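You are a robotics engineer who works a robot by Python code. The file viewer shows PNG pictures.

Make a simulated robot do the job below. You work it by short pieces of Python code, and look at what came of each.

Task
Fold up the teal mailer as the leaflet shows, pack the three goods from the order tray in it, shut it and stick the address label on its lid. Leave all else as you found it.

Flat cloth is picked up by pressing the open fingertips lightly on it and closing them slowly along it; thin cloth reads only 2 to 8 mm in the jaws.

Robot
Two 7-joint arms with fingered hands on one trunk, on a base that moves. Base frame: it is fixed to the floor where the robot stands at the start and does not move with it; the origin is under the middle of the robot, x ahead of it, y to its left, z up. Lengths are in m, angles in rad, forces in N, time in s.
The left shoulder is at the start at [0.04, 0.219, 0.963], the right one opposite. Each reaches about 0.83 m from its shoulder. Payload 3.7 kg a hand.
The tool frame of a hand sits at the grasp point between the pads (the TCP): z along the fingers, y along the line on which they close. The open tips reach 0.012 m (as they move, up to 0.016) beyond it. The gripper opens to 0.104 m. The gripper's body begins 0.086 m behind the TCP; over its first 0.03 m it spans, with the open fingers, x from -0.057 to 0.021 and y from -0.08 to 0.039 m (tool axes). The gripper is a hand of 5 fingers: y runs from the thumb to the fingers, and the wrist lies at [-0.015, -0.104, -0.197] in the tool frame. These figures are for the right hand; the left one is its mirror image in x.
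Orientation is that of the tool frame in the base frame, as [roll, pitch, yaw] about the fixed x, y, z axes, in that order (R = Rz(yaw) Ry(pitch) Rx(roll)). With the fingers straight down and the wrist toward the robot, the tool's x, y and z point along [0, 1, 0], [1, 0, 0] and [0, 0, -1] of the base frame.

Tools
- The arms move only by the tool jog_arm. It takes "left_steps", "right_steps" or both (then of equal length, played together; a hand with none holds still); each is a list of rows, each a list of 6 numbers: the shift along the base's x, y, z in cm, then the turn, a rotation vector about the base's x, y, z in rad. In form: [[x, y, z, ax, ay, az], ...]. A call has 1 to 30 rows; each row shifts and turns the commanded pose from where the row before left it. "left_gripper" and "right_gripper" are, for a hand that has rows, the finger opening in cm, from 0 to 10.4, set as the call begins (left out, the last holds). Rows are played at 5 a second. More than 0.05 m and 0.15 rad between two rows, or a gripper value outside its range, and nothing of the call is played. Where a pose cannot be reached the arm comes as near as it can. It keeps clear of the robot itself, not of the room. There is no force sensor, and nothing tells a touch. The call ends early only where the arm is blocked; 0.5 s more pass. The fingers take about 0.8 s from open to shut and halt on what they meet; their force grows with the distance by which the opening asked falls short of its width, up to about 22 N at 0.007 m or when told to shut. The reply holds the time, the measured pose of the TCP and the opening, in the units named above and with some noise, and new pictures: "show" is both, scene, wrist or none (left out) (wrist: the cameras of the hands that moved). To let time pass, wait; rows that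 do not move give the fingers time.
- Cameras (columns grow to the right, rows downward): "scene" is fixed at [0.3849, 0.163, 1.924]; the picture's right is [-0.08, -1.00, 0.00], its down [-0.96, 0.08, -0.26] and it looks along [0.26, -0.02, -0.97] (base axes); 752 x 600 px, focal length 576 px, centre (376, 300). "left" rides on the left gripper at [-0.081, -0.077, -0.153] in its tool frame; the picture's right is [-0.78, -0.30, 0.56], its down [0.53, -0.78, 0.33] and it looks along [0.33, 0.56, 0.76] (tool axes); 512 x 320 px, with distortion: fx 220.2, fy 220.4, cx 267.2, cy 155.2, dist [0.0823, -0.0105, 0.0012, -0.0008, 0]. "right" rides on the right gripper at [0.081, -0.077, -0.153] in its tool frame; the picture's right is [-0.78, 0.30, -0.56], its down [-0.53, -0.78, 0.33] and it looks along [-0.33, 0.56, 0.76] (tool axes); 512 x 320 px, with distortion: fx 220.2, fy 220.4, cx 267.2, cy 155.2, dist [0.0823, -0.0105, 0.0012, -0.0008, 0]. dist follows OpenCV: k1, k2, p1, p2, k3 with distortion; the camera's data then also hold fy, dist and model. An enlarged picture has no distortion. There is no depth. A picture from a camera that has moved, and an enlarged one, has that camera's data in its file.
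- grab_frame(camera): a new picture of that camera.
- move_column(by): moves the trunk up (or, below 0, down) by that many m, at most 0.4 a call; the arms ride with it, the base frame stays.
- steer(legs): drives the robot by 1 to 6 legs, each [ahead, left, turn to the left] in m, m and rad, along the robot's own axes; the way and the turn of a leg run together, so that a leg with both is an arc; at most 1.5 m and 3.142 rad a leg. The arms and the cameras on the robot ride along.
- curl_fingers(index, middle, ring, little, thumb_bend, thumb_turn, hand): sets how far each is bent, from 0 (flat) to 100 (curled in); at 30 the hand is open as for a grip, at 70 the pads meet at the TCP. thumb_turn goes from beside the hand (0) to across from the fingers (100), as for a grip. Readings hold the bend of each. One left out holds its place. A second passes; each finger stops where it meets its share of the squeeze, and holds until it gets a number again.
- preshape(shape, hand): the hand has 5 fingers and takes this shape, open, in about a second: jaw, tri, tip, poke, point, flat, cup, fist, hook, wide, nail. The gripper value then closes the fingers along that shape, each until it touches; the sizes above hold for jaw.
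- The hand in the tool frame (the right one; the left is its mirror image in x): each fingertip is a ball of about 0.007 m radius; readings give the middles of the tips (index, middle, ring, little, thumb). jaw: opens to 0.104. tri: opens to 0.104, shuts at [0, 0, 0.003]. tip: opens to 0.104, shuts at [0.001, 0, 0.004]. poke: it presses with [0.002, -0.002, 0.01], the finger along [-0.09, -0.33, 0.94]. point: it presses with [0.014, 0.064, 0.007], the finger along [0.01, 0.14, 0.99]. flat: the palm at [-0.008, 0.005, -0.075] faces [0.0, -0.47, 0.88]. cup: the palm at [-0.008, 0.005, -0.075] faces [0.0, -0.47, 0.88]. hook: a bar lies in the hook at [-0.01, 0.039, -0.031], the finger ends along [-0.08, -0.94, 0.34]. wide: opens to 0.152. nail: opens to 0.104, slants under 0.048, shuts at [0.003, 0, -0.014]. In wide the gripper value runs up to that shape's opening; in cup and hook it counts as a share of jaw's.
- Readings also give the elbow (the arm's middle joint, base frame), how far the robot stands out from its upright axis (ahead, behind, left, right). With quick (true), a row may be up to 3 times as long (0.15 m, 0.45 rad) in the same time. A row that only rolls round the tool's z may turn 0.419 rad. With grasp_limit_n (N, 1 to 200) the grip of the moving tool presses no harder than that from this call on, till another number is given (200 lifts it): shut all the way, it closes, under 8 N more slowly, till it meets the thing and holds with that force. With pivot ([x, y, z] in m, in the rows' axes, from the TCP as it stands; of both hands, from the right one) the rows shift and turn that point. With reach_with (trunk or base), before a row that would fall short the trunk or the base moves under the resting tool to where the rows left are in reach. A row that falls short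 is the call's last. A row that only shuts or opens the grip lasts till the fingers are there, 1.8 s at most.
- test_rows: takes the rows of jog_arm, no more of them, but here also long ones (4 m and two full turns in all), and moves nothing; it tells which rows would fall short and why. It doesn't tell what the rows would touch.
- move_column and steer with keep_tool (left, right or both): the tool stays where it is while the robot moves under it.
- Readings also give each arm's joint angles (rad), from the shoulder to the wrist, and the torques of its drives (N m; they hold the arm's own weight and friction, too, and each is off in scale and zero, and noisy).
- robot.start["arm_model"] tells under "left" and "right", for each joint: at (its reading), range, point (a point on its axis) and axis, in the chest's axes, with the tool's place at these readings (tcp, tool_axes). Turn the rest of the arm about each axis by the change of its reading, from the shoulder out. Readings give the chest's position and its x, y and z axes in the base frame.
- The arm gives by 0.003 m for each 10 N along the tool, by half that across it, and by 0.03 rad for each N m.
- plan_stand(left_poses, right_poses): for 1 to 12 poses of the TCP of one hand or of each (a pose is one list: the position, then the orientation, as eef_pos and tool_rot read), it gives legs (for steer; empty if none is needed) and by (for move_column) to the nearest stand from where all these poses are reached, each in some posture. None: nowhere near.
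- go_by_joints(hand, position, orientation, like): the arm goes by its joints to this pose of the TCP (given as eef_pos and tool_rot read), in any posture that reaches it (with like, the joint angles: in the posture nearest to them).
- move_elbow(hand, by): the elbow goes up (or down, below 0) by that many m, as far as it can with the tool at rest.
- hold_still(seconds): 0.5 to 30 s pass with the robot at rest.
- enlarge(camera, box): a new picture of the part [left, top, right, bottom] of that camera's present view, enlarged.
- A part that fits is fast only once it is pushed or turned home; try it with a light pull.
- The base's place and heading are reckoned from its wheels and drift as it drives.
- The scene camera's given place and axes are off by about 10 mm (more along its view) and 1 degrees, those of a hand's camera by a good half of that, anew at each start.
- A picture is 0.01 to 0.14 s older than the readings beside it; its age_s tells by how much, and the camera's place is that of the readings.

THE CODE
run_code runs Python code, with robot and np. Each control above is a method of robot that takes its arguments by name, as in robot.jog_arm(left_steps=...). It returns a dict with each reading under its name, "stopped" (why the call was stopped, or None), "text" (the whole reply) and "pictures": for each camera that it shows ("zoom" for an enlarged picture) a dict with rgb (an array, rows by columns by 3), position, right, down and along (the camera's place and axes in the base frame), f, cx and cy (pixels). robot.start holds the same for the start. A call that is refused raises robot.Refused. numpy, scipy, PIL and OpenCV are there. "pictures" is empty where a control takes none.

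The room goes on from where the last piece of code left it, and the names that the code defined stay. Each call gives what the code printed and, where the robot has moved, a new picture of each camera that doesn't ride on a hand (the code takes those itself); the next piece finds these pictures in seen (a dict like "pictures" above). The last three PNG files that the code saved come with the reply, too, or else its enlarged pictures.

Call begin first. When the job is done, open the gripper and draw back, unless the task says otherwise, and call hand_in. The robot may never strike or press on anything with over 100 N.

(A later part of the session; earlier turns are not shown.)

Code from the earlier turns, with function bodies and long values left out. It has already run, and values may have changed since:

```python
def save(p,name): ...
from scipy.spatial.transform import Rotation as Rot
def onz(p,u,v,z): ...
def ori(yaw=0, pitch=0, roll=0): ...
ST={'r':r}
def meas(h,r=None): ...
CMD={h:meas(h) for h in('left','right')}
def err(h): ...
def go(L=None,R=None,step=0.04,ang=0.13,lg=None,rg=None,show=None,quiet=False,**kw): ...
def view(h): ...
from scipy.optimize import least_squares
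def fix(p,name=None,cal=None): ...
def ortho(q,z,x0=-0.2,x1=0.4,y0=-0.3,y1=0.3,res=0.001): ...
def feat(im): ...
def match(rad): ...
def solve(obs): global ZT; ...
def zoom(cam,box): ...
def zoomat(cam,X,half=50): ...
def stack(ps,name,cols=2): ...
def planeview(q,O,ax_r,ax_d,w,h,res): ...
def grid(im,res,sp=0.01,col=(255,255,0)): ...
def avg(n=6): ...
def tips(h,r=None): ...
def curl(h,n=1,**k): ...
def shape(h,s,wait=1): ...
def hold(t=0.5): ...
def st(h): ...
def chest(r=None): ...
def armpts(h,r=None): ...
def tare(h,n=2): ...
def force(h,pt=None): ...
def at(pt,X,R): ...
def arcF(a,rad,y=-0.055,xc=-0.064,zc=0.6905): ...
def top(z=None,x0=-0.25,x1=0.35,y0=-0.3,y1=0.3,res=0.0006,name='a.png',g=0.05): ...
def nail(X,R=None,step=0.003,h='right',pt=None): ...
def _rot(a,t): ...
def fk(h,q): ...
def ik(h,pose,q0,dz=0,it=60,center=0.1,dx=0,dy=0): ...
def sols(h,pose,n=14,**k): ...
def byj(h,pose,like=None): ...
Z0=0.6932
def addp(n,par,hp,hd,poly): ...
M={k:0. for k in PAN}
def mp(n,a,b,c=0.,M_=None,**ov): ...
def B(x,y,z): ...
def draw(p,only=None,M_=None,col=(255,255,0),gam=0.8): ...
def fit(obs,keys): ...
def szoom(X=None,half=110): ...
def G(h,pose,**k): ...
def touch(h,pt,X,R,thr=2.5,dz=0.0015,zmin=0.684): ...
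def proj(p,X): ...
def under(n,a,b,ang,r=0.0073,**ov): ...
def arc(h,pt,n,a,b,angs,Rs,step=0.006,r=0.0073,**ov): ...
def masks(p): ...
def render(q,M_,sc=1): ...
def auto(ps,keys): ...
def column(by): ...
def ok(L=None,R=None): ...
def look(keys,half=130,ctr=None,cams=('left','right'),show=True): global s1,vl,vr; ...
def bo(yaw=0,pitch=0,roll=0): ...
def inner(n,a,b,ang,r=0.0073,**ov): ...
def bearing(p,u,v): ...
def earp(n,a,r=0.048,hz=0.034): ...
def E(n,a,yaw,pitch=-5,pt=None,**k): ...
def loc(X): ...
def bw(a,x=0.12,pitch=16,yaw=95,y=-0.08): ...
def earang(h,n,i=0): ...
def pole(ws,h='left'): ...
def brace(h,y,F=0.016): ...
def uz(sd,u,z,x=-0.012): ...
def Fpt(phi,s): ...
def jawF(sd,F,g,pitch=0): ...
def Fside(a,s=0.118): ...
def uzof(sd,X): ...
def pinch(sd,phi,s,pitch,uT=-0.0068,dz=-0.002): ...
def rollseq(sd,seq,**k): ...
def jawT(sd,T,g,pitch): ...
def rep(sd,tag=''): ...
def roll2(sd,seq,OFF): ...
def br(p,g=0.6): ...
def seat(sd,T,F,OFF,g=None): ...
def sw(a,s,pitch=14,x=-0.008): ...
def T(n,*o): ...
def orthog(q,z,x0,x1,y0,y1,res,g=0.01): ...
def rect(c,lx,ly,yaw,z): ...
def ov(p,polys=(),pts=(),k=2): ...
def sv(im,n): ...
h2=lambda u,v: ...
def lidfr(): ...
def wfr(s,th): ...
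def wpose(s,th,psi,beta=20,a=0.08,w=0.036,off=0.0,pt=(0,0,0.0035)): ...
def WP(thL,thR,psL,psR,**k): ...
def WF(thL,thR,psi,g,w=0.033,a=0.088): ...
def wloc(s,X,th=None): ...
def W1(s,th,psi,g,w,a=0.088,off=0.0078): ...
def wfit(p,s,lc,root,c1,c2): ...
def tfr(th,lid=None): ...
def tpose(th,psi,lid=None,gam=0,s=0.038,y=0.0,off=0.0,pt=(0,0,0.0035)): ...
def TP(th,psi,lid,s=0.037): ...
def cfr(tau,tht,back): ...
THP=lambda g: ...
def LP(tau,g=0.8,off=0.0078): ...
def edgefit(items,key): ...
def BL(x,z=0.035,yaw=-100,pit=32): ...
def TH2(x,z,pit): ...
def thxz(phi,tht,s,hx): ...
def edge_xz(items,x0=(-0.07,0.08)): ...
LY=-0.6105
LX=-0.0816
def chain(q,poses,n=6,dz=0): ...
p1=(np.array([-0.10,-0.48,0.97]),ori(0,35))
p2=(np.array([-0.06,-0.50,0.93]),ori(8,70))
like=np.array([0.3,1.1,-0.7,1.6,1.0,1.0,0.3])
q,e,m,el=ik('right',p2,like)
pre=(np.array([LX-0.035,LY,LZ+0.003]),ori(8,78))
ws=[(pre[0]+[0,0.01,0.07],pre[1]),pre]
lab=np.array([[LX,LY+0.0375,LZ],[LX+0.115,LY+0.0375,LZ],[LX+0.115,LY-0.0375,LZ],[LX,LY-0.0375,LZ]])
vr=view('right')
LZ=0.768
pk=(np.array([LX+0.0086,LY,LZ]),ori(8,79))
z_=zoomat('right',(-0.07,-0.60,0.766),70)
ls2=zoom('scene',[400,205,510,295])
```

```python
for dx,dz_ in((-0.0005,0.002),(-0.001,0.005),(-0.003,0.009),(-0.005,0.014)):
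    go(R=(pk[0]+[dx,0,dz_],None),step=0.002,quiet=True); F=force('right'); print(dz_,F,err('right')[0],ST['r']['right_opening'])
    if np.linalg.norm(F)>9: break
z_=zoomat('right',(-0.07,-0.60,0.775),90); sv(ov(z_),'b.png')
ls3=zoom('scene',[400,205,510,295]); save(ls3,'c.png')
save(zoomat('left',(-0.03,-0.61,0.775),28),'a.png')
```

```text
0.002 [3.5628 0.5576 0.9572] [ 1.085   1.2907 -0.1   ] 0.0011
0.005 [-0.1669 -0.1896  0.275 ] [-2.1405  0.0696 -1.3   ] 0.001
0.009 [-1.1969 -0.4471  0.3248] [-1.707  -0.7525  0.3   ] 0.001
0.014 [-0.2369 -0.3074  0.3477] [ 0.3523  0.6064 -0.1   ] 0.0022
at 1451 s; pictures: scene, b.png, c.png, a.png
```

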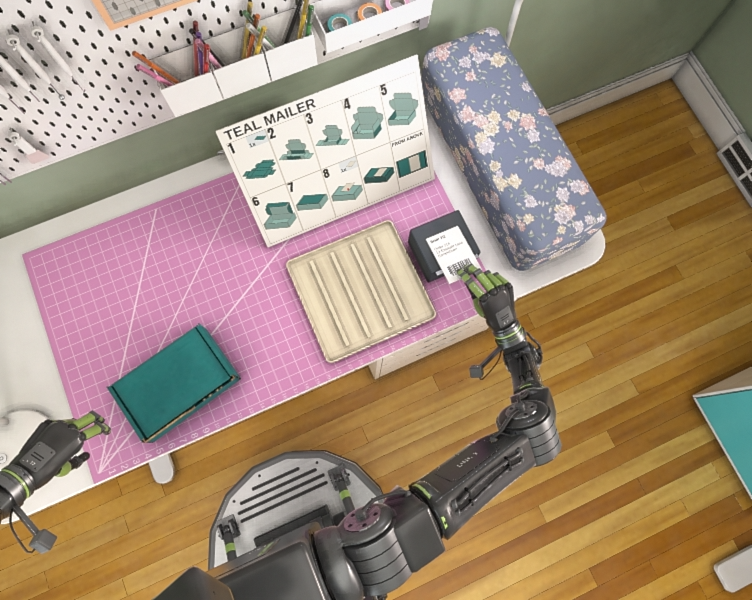

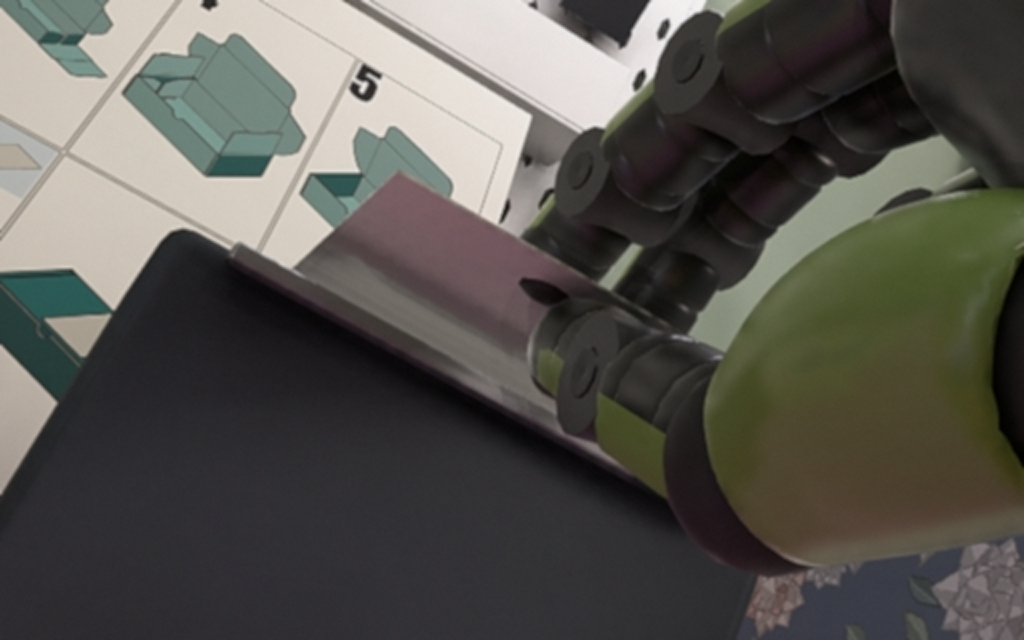

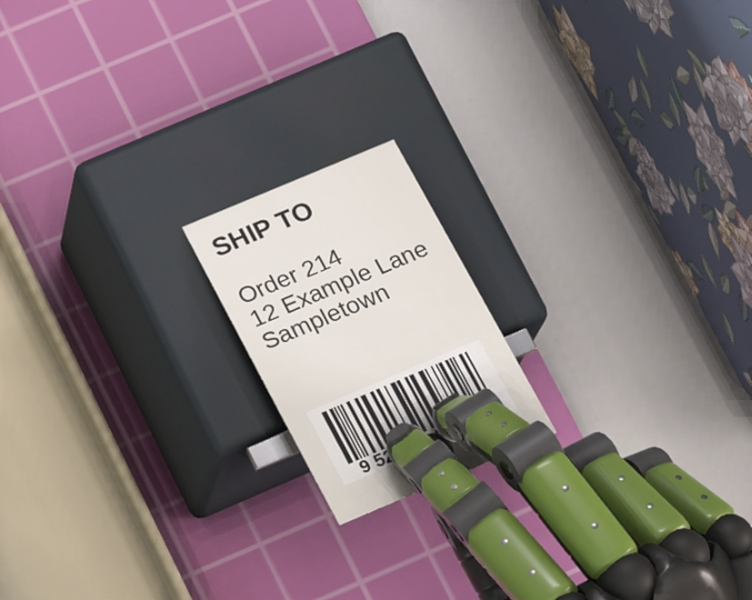

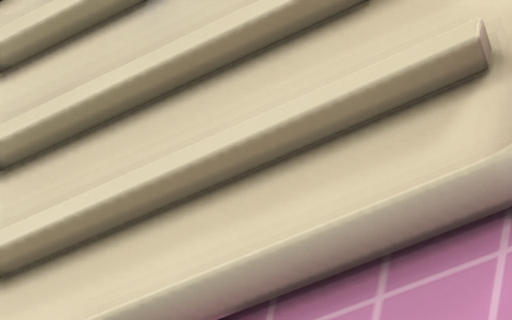

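```python
go(R=(pk[0]+[-0.005,0,0.035],None),step=0.004); hold(0.5)
z0=zoomat('right',(-0.05,-0.60,0.79),110)
go(R=(pk[0]+[-0.005,0.01,0.07],None),step=0.006); hold(1.0)
vr=view('right'); z_=zoomat('right',(-0.05,-0.59,0.83),110); sv(ov(z0),'a.png'); sv(ov(z_),'b.png')
ls3=zoom('scene',[410,205,520,295]); save(ls3,'c.png'); print(ST['r']['right_opening'],ST['r']['right_fingertips'],ST['r']['right_joint angles'])
```

```text
right [-0.0791 -0.61    0.8031] err [-1.1  0.5  0.1] [ 0.1 -0.1 -0.1] open 0.0022
right [-0.0778 -0.6014  0.8361] err [ 0.2 -0.9 -1.9] [ 0.1 -0.2  0.1] open 0.0002
0.0002 [[0.008, 0.0047, 0.0033], [-0.009, 0.0031, 0.0049], [-0.0252, -0.0049, -0.0645], [-0.037, -0.0062, -0.0715], [-0.0006, -0.0055, 0.0016]] [0.459, 1.485, -1.478, 1.215, 1.41, 1.524, 0.347]
at 1456 s; pictures: scene, a.png, b.png, c.png
```

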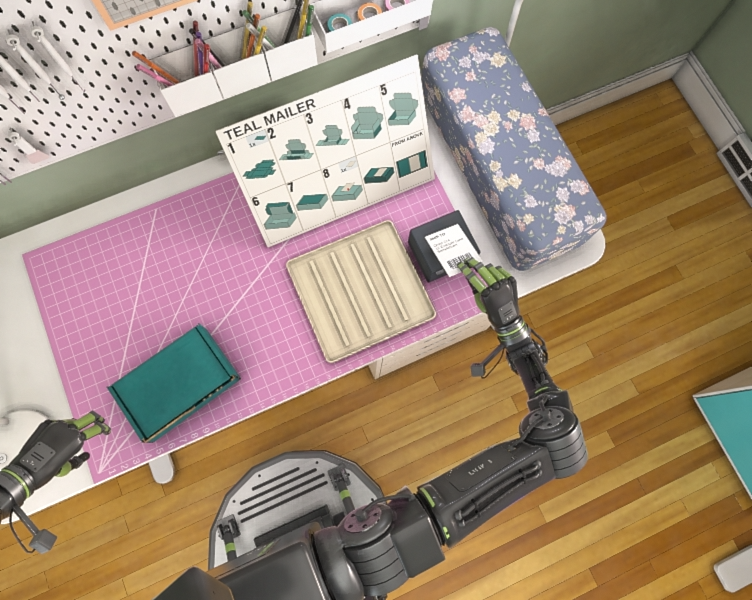

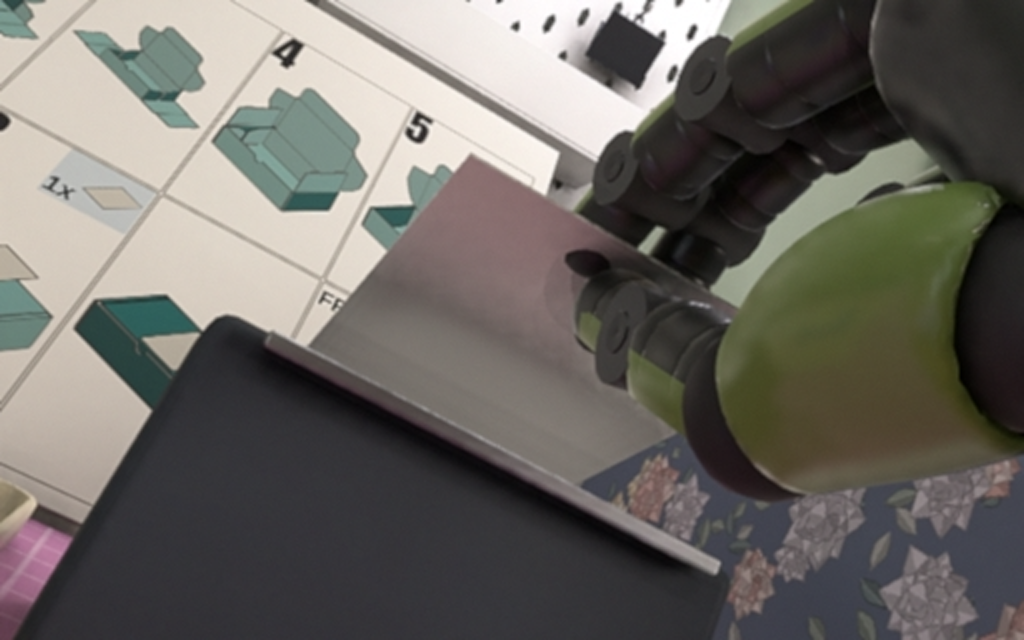

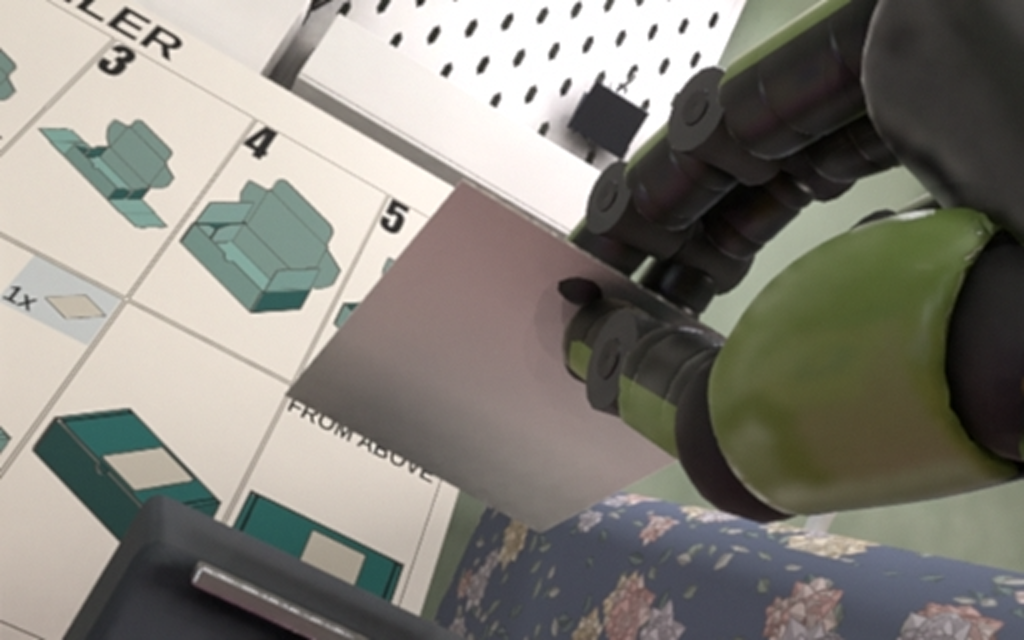

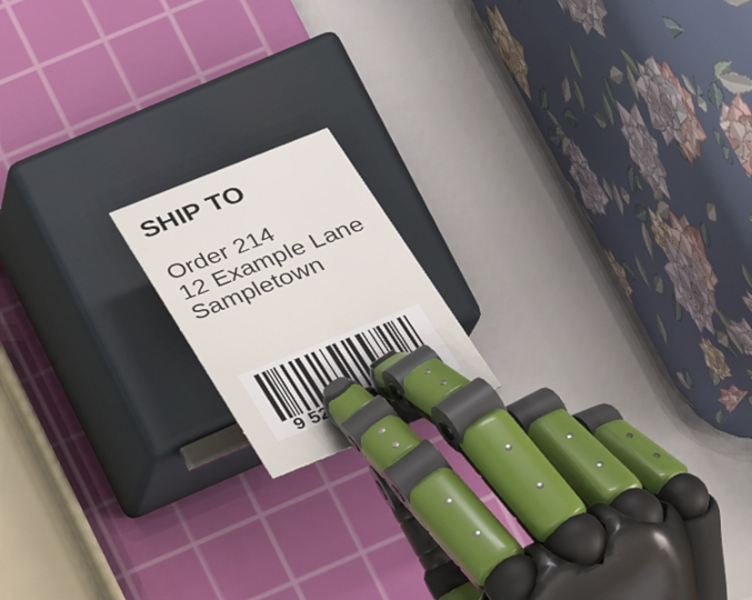

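```python
LCN={'FL':(0,0.0375,0),'BL':(0.114,0.0375,0),'BR':(0.114,-0.0375,0),'FR':(0,-0.0375,0)}
def labfit(obs,p0,R0,soff=True):
    qs=[fix(o[0]) for o in obs]
    def f(x):
        R_=R0@Rot.from_rotvec(x[3:6]).as_matrix(); r=[]
        for q,o in zip(qs,obs):
            X=p0+x[:3]+R_@np.array(LCN[o[1]])
            if o[0]['hand']=='scene' and soff: X=X+np.array([x[6],x[7],0])
            r+=list((proj(q,X)[0]-o[2])/q['f']*np.linalg.norm(q['position']-X)*1000)
        return r+[x[6]*300,x[7]*300]
    s=least_squares(f,np.zeros(8),x_scale=[1e-3]*3+[1e-2]*3+[1e-3]*2); x=s.x; R_=R0@Rot.from_rotvec(x[3:6]).as_matrix()
    print('label origin',np.round(p0+x[:3],4),'yaw,pitch,roll',np.round(Rot.from_matrix(R_).as_euler('ZYX',degrees=True),1),'scene off',np.round(x[6:],4),'res',np.round(s.fun,1))
    return p0+x[:3],R_
p,R=meas('right')
lp,lR=labfit([(z_,'FL',h2(463,182)),(z_,'BL',h2(287,396)),(z_,'BR',h2(540,531)),(ls3,'FL',(273,479)),(ls3,'BL',(109,213)),(ls3,'BR',(327,128)),(ls3,'FR',(499,387))],p+[-0.008,0,0.003],Rot.from_euler('Y',25,degrees=True).as_matrix())
LT=(R.T@(lp-p),R.T@lR); print(np.round(LT[0],4),np.round(LT[1],3))
print([np.round(lR.T@(t-lp),4).tolist() for t in tips('right')[[0,1,4]]])
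```

```text
label origin [-0.0882 -0.6003  0.8397] yaw,pitch,roll [-1.1 19.4  0.8] scene off [-0.0003  0.0028] res [ 0.2 -0.1 -0.5  0.1  0.  -0.1 -0.1  0.   0.3 -0.3 -0.1 -0.1  0.2  0.3 -0.1  0.9]
[ 0.0027  0.0017 -0.0106] [[-0.15   0.987 -0.066]
 [-0.153  0.042  0.987]
 [ 0.977  0.158  0.145]]
[[0.0123, 0.0075, 0.0046], [0.0166, -0.0091, 0.0044], [0.0135, -0.0017, -0.0052]]
at 1456 s; pictures: none, as the robot has not moved
```

```python
s1=szoom(B(0.0,0,0.06),100); vl=view('left'); auto([s1,vl],['x','y','yaw']); sbox=s1
def LABP(h,tilt=19.4,xf_=0.057,y=-0.020,dyaw=0):
    R_=Rot.from_euler('ZY',[M['yaw']+dyaw,tilt],degrees=True).as_matrix(); o=B(xf_,y,0.0647+h)-R_@np.array([0.114,0,0])
    Rt=R_@LT[1].T; return o-Rt@LT[0],Rt
hov=LABP(0.025)
ws=[((-0.06,-0.48,0.845),ori(10,79)),((-0.03,-0.28,0.84),ori(16,79)),LABP(0.05),hov]
ok(R=ws); go(R=ws,step=0.02,ang=0.08); hold(0.5); print(ST['r']['right_joint angles'])
shape('left','poke',1)
PK=np.array([-0.002,-0.002,0.01])
lw=[at(PK,B(0.02,0.07,0.15),bo(-75,15))]
pole(lw); ok(L=lw); go(L=lw,step=0.025); hold(0.5)
s1=szoom(B(0.0,-0.01,0.07),80); save(s1,'c.png'); vl=view('left'); sv(ov(vl),'a.png'); z_=zoomat('right',B(0,-0.02,0.1),130); sv(ov(z_),'b.png')
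```

```text
{'x': -0.0381, 'y': 0.0283, 'yaw': 12.9925}
every row is in reach
right [-0.0714 -0.0005  0.8149] err [ 1.1  0.7 -2.2] [0.  0.  0.1] open 0.0002
[0.524, 0.55, -1.538, 1.944, 1.55, 1.176, -1.208]
left poke [71.0, 93.0, 95.0, 96.0, 100.0, 100.0] [[-0.0028, 0.0011, 0.004], [0.0089, -0.0031, -0.0464], [0.0246, -0.0064, -0.0552], [0.0371, -0.0087, -0.0611], [-0.0056, -0.003, -0.0411]]
pole dist, joint margin, ik err [(0.175, 0.5, 0.0)]
every row is in reach
left [-0.0327  0.1033  0.8547] err [0.2 0.7 1.3] [-0.2 -0.2  0.1] open 0.0002
at 1470 s; pictures: scene, c.png, a.png, b.png
```

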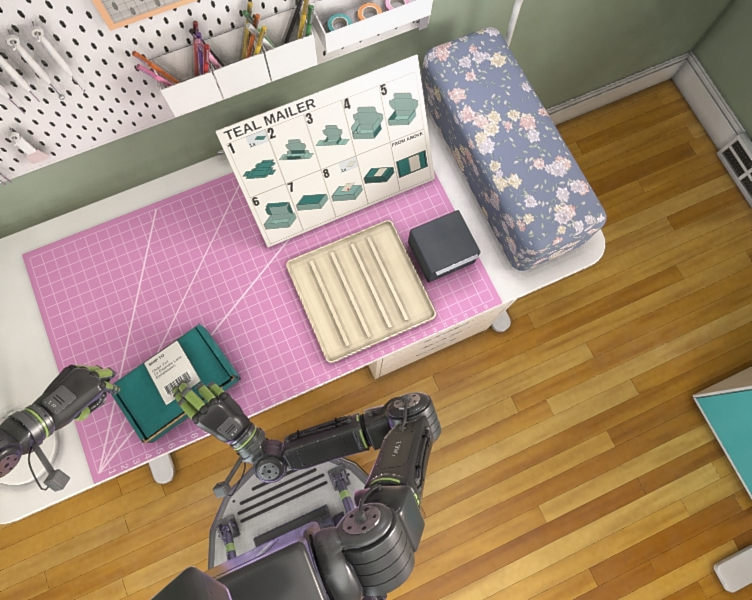

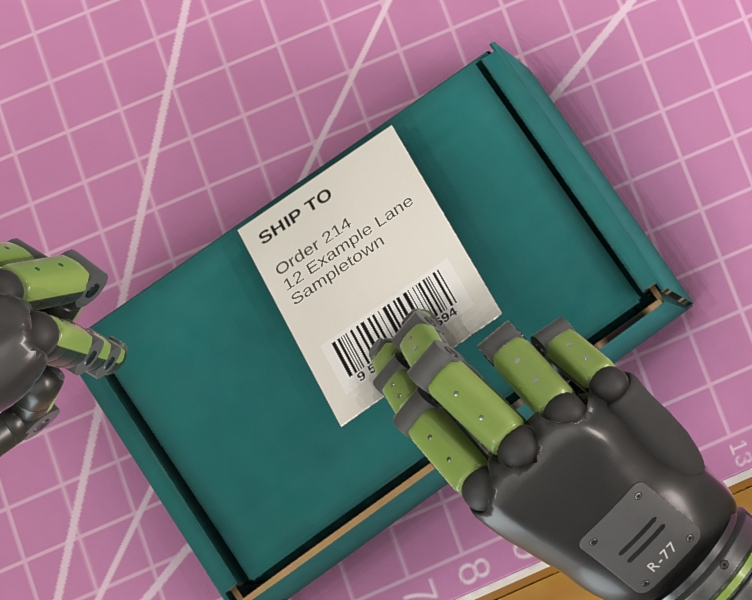

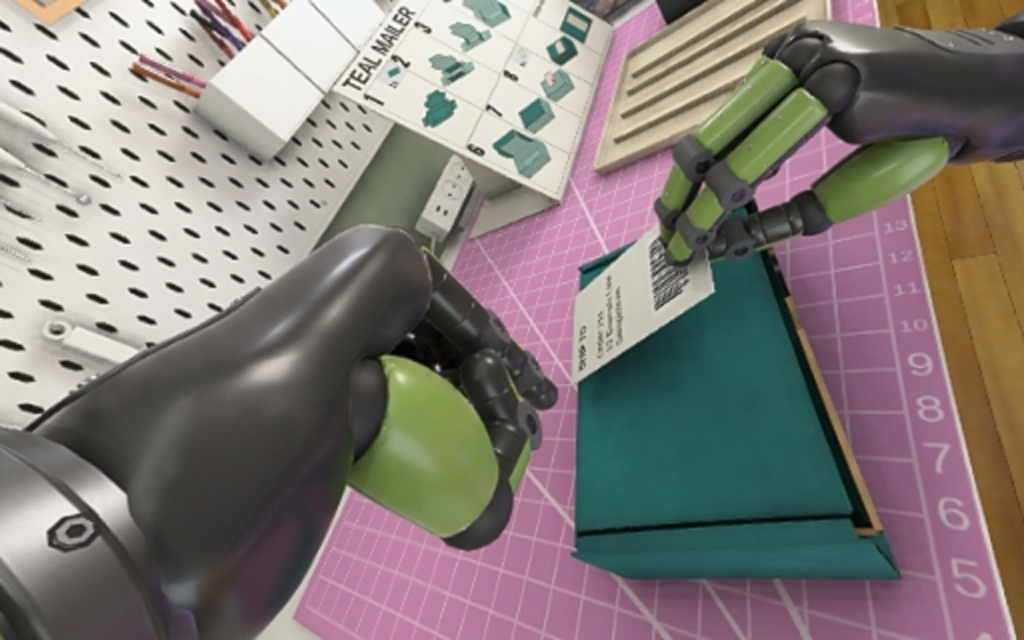

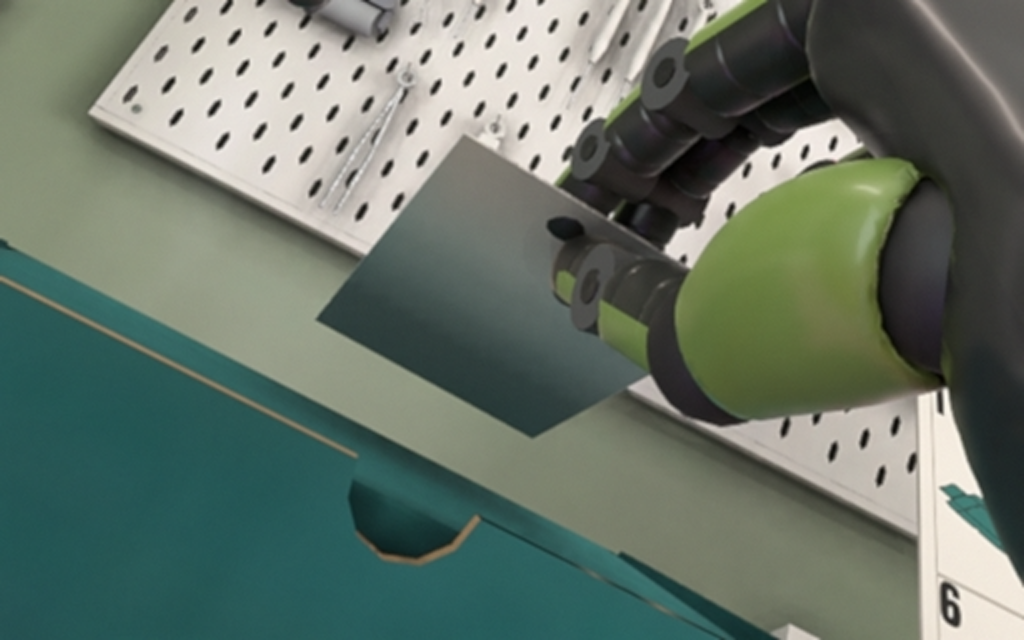

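```python
M.update(lid=91.3,back=90.5)
Mk=dict(M)
fit([(s1,'lid',(0.13,-0.0965),(476,64)),(s1,'lid',(0.26,-0.0965),(641,300)),(s1,'lid',(0.26,0.0965),(247,579)),(s1,'sR',(0.0675,-0.1705),(493,43))],['x','y','yaw']); Ms_=dict(M)
M.update(Mk)
fit([(vl,'lid',(0.13,0.0965),h2(578,531)),(vl,'lid',(0.26,0.0965),h2(849,513)),(vl,'lid',(0.13,-0.0965),h2(581,274))],['x','y','yaw']); Ml_=dict(M)
M.update(Ms_)
p,R=meas('right'); lp0=p+R@LT[0]; lR0=R@LT[1]
lp,lR=labfit([(z_,'FL',h2(464,134)),(z_,'BL',h2(316,319)),(z_,'BR',h2(533,438)),(s1,'FL',(342,427)),(s1,'BL',(238,229)),(s1,'BR',(391,125)),(s1,'FR',(501,315))],lp0,lR0)
print('pred',lp0,np.round(Rot.from_matrix(lR0).as_euler('ZYX',degrees=True),1))
q=fix(s1)
zf=(lp+lR@np.array([0.114,0,0]))[2]
print('scene: far corners',np.round(loc(onz(q,238,229,zf)),4),np.round(loc(onz(q,391,125,zf)),4),'front',np.round(loc(onz(q,342,427,lp[2])),4),np.round(loc(onz(q,501,315,lp[2])),4))
stack([draw(s1)],'b.png',1)
```

```text
{'x': -0.0381, 'y': 0.0266, 'yaw': 12.375} res mm [-0.4 -0.9 -0.8  0.9  1.2 -1.1  0.1  1.3]
{'x': -0.0389, 'y': 0.0276, 'yaw': 12.6354} res mm [-3.1 -1.4  1.7 -0.2 -0.2  1.6]
label origin [-0.0828 -0.0018  0.8148] yaw,pitch,roll [12.6 19.5  0.5] scene off [-0.0009 -0.    ] res [ 0.3 -0.1 -0.4  0.2  0.1 -0.1 -0.1 -0.  -0.1 -0.3 -0.1 -0.   0.3  0.3 -0.3 -0. ]
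pred [-0.0822 -0.0026  0.8176] [13.1 19.7  0. ]
scene: far corners [0.0567 0.0199 0.0835] [ 0.0567 -0.0553  0.0835] front [-0.0505  0.0195  0.1216] [-0.0502 -0.0556  0.1216]
at 1470 s; pictures: b.png
```

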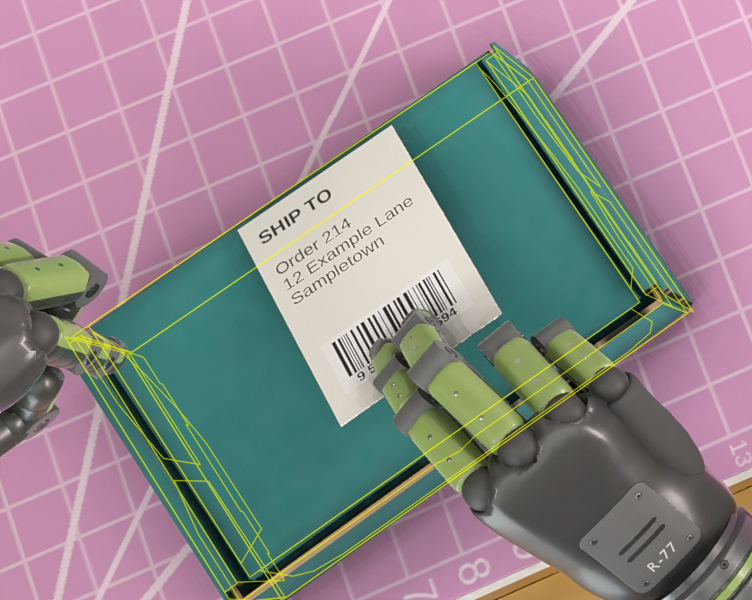

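```python
fx=B(1,0,0)-B(0,0,0); fy=B(0,1,0)-B(0,0,0)
p0,Rl=CMD['right']; p0=p0+0.001*fx-0.002*fy
go(R=(p0+[0,0,-0.015],None),step=0.003); hold(0.5)
za=zoomat('right',B(0,-0.02,0.085),100); sv(ov(za),'a.png')
zl_=zoomat('left',B(0.02,-0.02,0.075),80); sv(ov(zl_),'b.png'); s1=szoom(B(0.0,-0.01,0.07),80); save(s1,'c.png')
```

```text
right [-0.0709 -0.0035  0.7998] err [ 0.2 -0.6 -2.3] [-0.   0.3  0.1] open 0.0011
at 1472 s; pictures: scene, a.png, b.png, c.png
```

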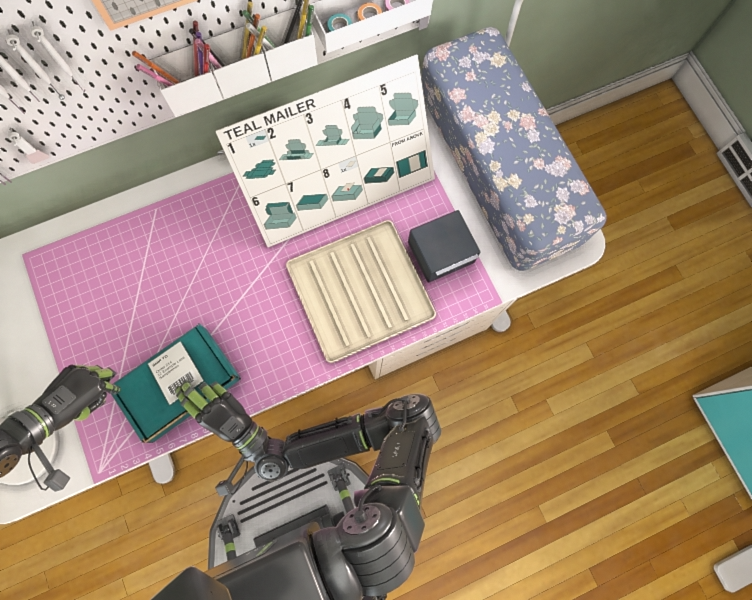

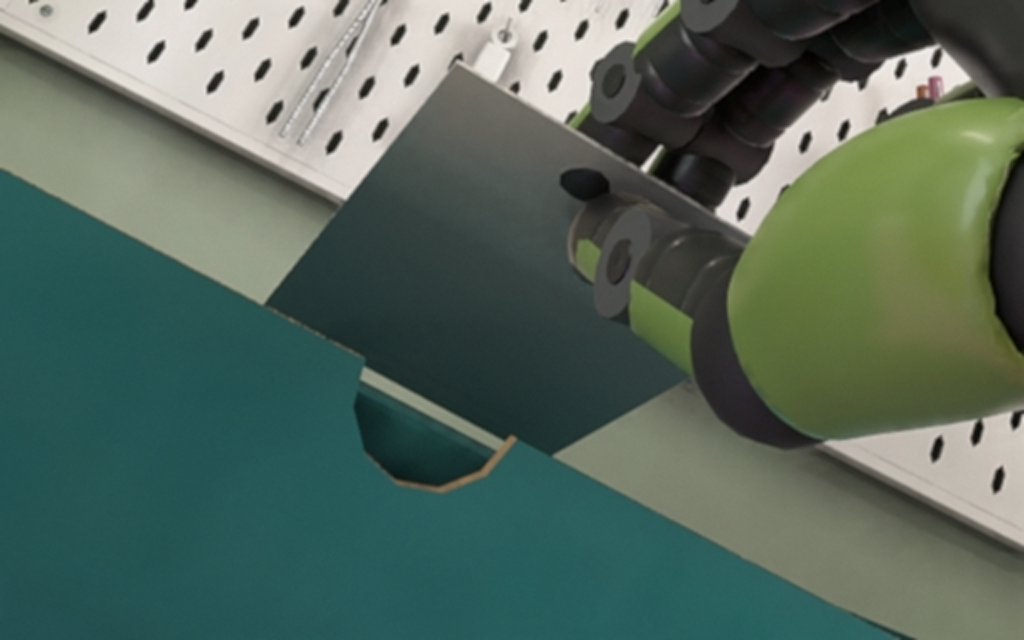

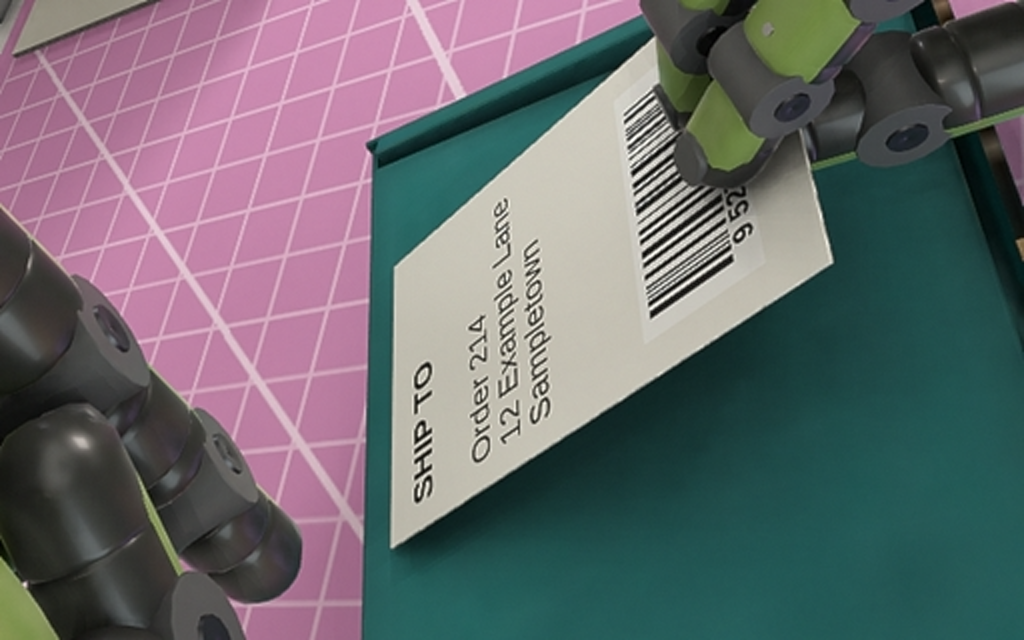

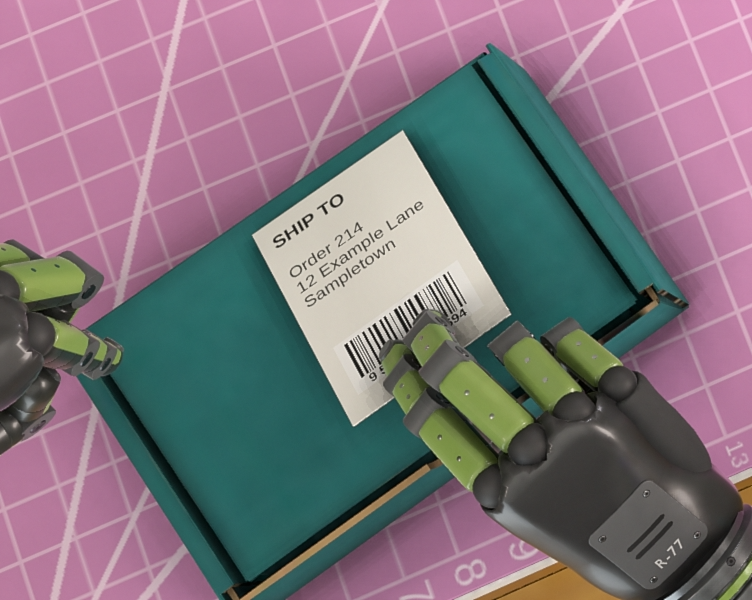

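```python
q=fix(s1); a_=loc(onz(q,253,235,Z0+0.069)); b_=loc(onz(q,402,130,Z0+0.069)); print(np.round(a_,4),np.round(b_,4))
mid=(a_+b_)/2; cor=np.clip(np.array([0.0578,-0.020])-mid[:2],-0.003,0.003); print(cor)
p1=p0+cor[0]*fx+cor[1]*fy
go(R=(p1+[0,0,-0.0185],None),step=0.002,quiet=True)
go(R=(p1+[0,0,-0.024]-0.001*fx,None),step=0.002); hold(0.5); print(np.round([loc(t) for t in tips('right')[[0,1,4]]],4))
RLf=bo(-75,15)
lw=[at(PK,B(0.055,0.0,0.12),RLf),at(PK,B(0.050,-0.020,0.080),RLf)]
pole(lw); ok(L=lw); go(L=lw,step=0.015); hold(0.5); print(np.round(loc(tips('left')[0]),4))
za=zoomat('right',B(0,-0.02,0.085),100); sv(ov(za),'a.png')
zl_=zoomat('left',B(0.02,-0.02,0.075),100); sv(ov(zl_),'b.png'); s1=szoom(B(0.0,-0.01,0.07),80); save(s1,'c.png')
```

```text
[0.0553 0.0177 0.069 ] [ 0.0566 -0.0574  0.069 ]
[ 0.0018 -0.0002]
right [-0.0705 -0.0027  0.7919] err [-0.3  0.3 -1.2] [-0.1  0.1  0. ] open 0.0011
[[-0.0351 -0.0116  0.1012]
 [-0.0336 -0.03    0.1015]
 [-0.0388 -0.0209  0.0931]]
pole dist, joint margin, ik err [(0.163, 0.72, 0.0), (0.17, 0.76, 0.0)]
every row is in reach
left [0.0159 0.0196 0.784 ] err [-0.5  0.3  0.6] [-0.1  0.   0.3] open 0.0002
[ 0.0493 -0.0212  0.0875]
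at 1477 s; pictures: scene, a.png, b.png, c.png
```

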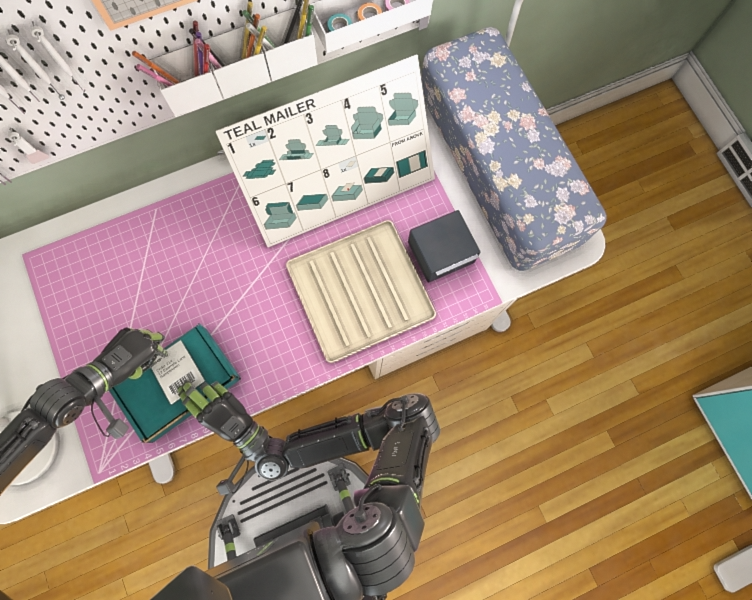

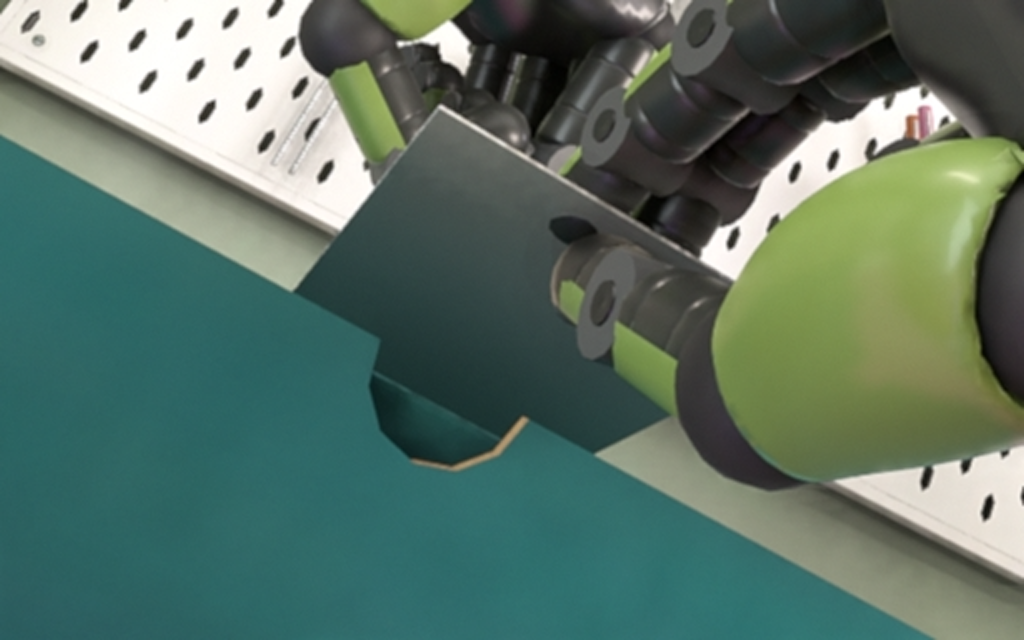

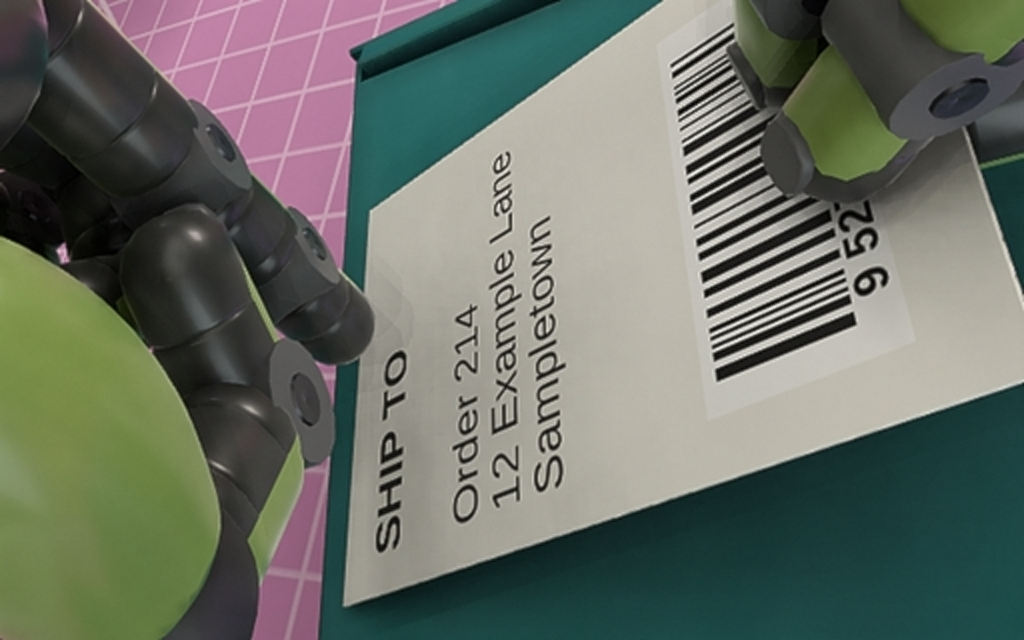

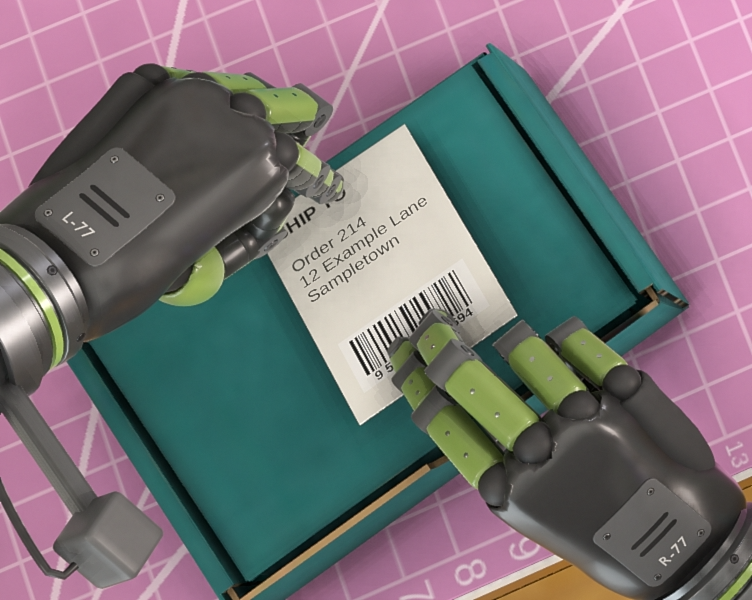

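```python
q=fix(s1); print(np.round(loc(onz(q,404,124,Z0+0.065)),4))
go(L=at(PK,B(0.0515,-0.020,0.072),RLf),step=0.003,quiet=True); hold(0.5); tare('left')
zc=0.072
while zc>0.0615:
    zc-=0.0015; go(L=at(PK,B(0.0515,-0.020,zc),RLf),quiet=True); F=force('left',PK); print(round(zc,4),np.round(loc(tips('left')[0]),4),np.round(F,1))
    if F[2]>2.2: break
zl_=zoomat('left',B(0.02,-0.02,0.075),100); sv(ov(zl_),'b.png'); s1=szoom(B(0.0,-0.01,0.07),80); save(s1,'c.png')
```

```text
[ 0.0598 -0.0589  0.065 ]
0.0705 [ 0.0513 -0.0213  0.0772] [-0.5  0.6  0.5]
0.069 [ 0.0517 -0.0218  0.077 ] [-0.1  0.5  0.4]
0.0675 [ 0.0521 -0.0202  0.0754] [-0.2  0.4  3.7]
at 1481 s; pictures: scene, b.png, c.png
```

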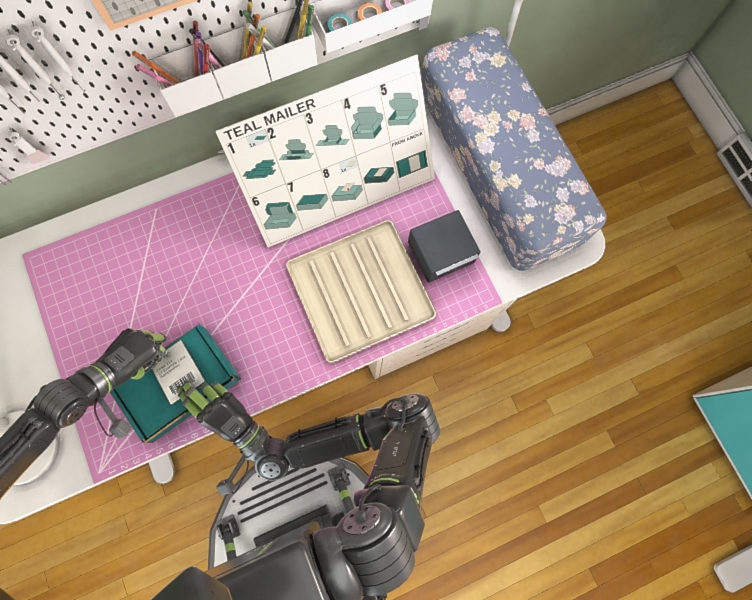

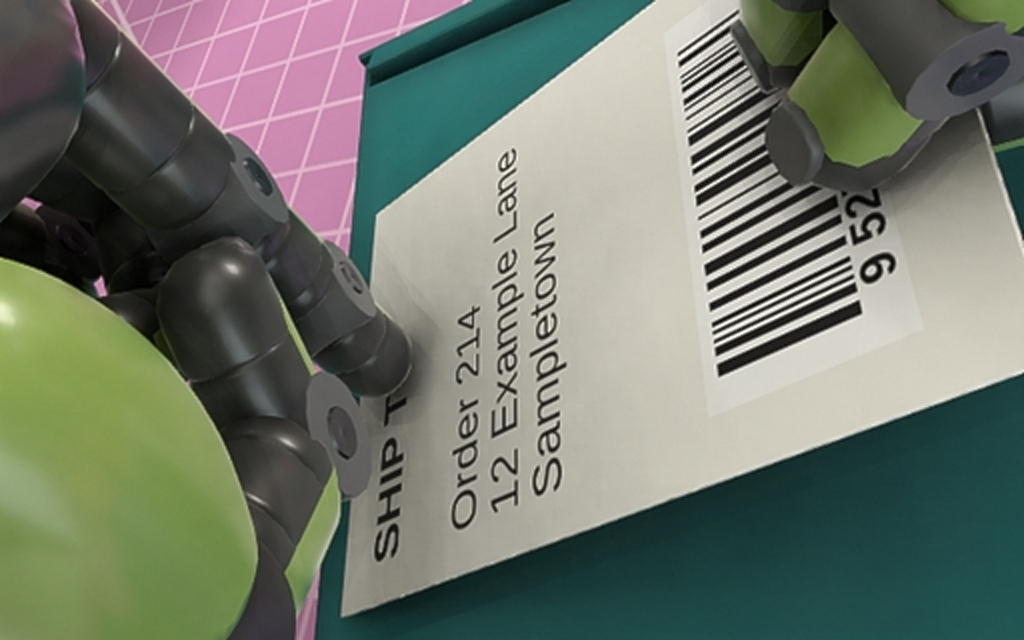

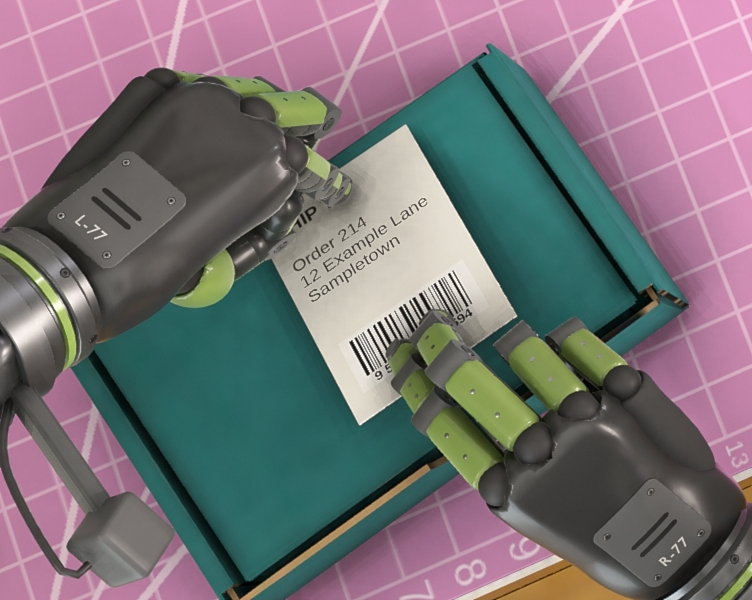

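```python
pr,Rr=CMD['right']; pl=CMD['left'][0]
go(R=(pr+[0,0,0.001],None),rg=0.6,quiet=True); go(R=(pr+[0,0,0.003],None),rg=1.2,quiet=True); hold(0.5)
th=loc(tips('right')[4]); print(np.round(th,4),force('left',PK))
zl0=zoomat('left',B(0.0,-0.02,0.075),130); sv(ov(zl0),'a.png')
pr=CMD['right'][0]
def TW(x,z): return (pr+(x-th[0])*fx+[0,0,z-th[2]],None)
go(L=[(pl+[0,0,-0.0007],None),(pl+[0,0,-0.0014],None),(pl+[0,0,-0.0025],None),(pl+[0,0,-0.003],None)],R=[TW(-0.050,0.086),TW(-0.059,0.080),TW(-0.068,0.077),TW(-0.085,0.079)],step=0.002); hold(1)
print(np.round(loc(tips('right')[4]),4),np.round(loc(tips('left')[0]),4),force('left',PK))
zl_=zoomat('left',B(0.0,-0.02,0.075),130); sv(ov(zl_),'b.png'); s1=szoom(B(0.0,-0.01,0.07),80); save(s1,'c.png')
```

```text
[-0.0388 -0.0221  0.0895] [-0.1804  0.1941  3.2569]
left [0.0191 0.0191 0.7684] err [ 1.1 -0.5  0.5] [-0.1 -0.1  0.2] open 0.0002
right [-0.1162 -0.0133  0.7836] err [-0.8 -0.4 -2. ] [-0.   0.2  0.1] open 0.0124
[-0.0841 -0.0227  0.0757] [ 0.0524 -0.0204  0.0725] [ 0.7352 -0.6656  0.343 ]
at 1490 s; pictures: scene, a.png, b.png, c.png
```

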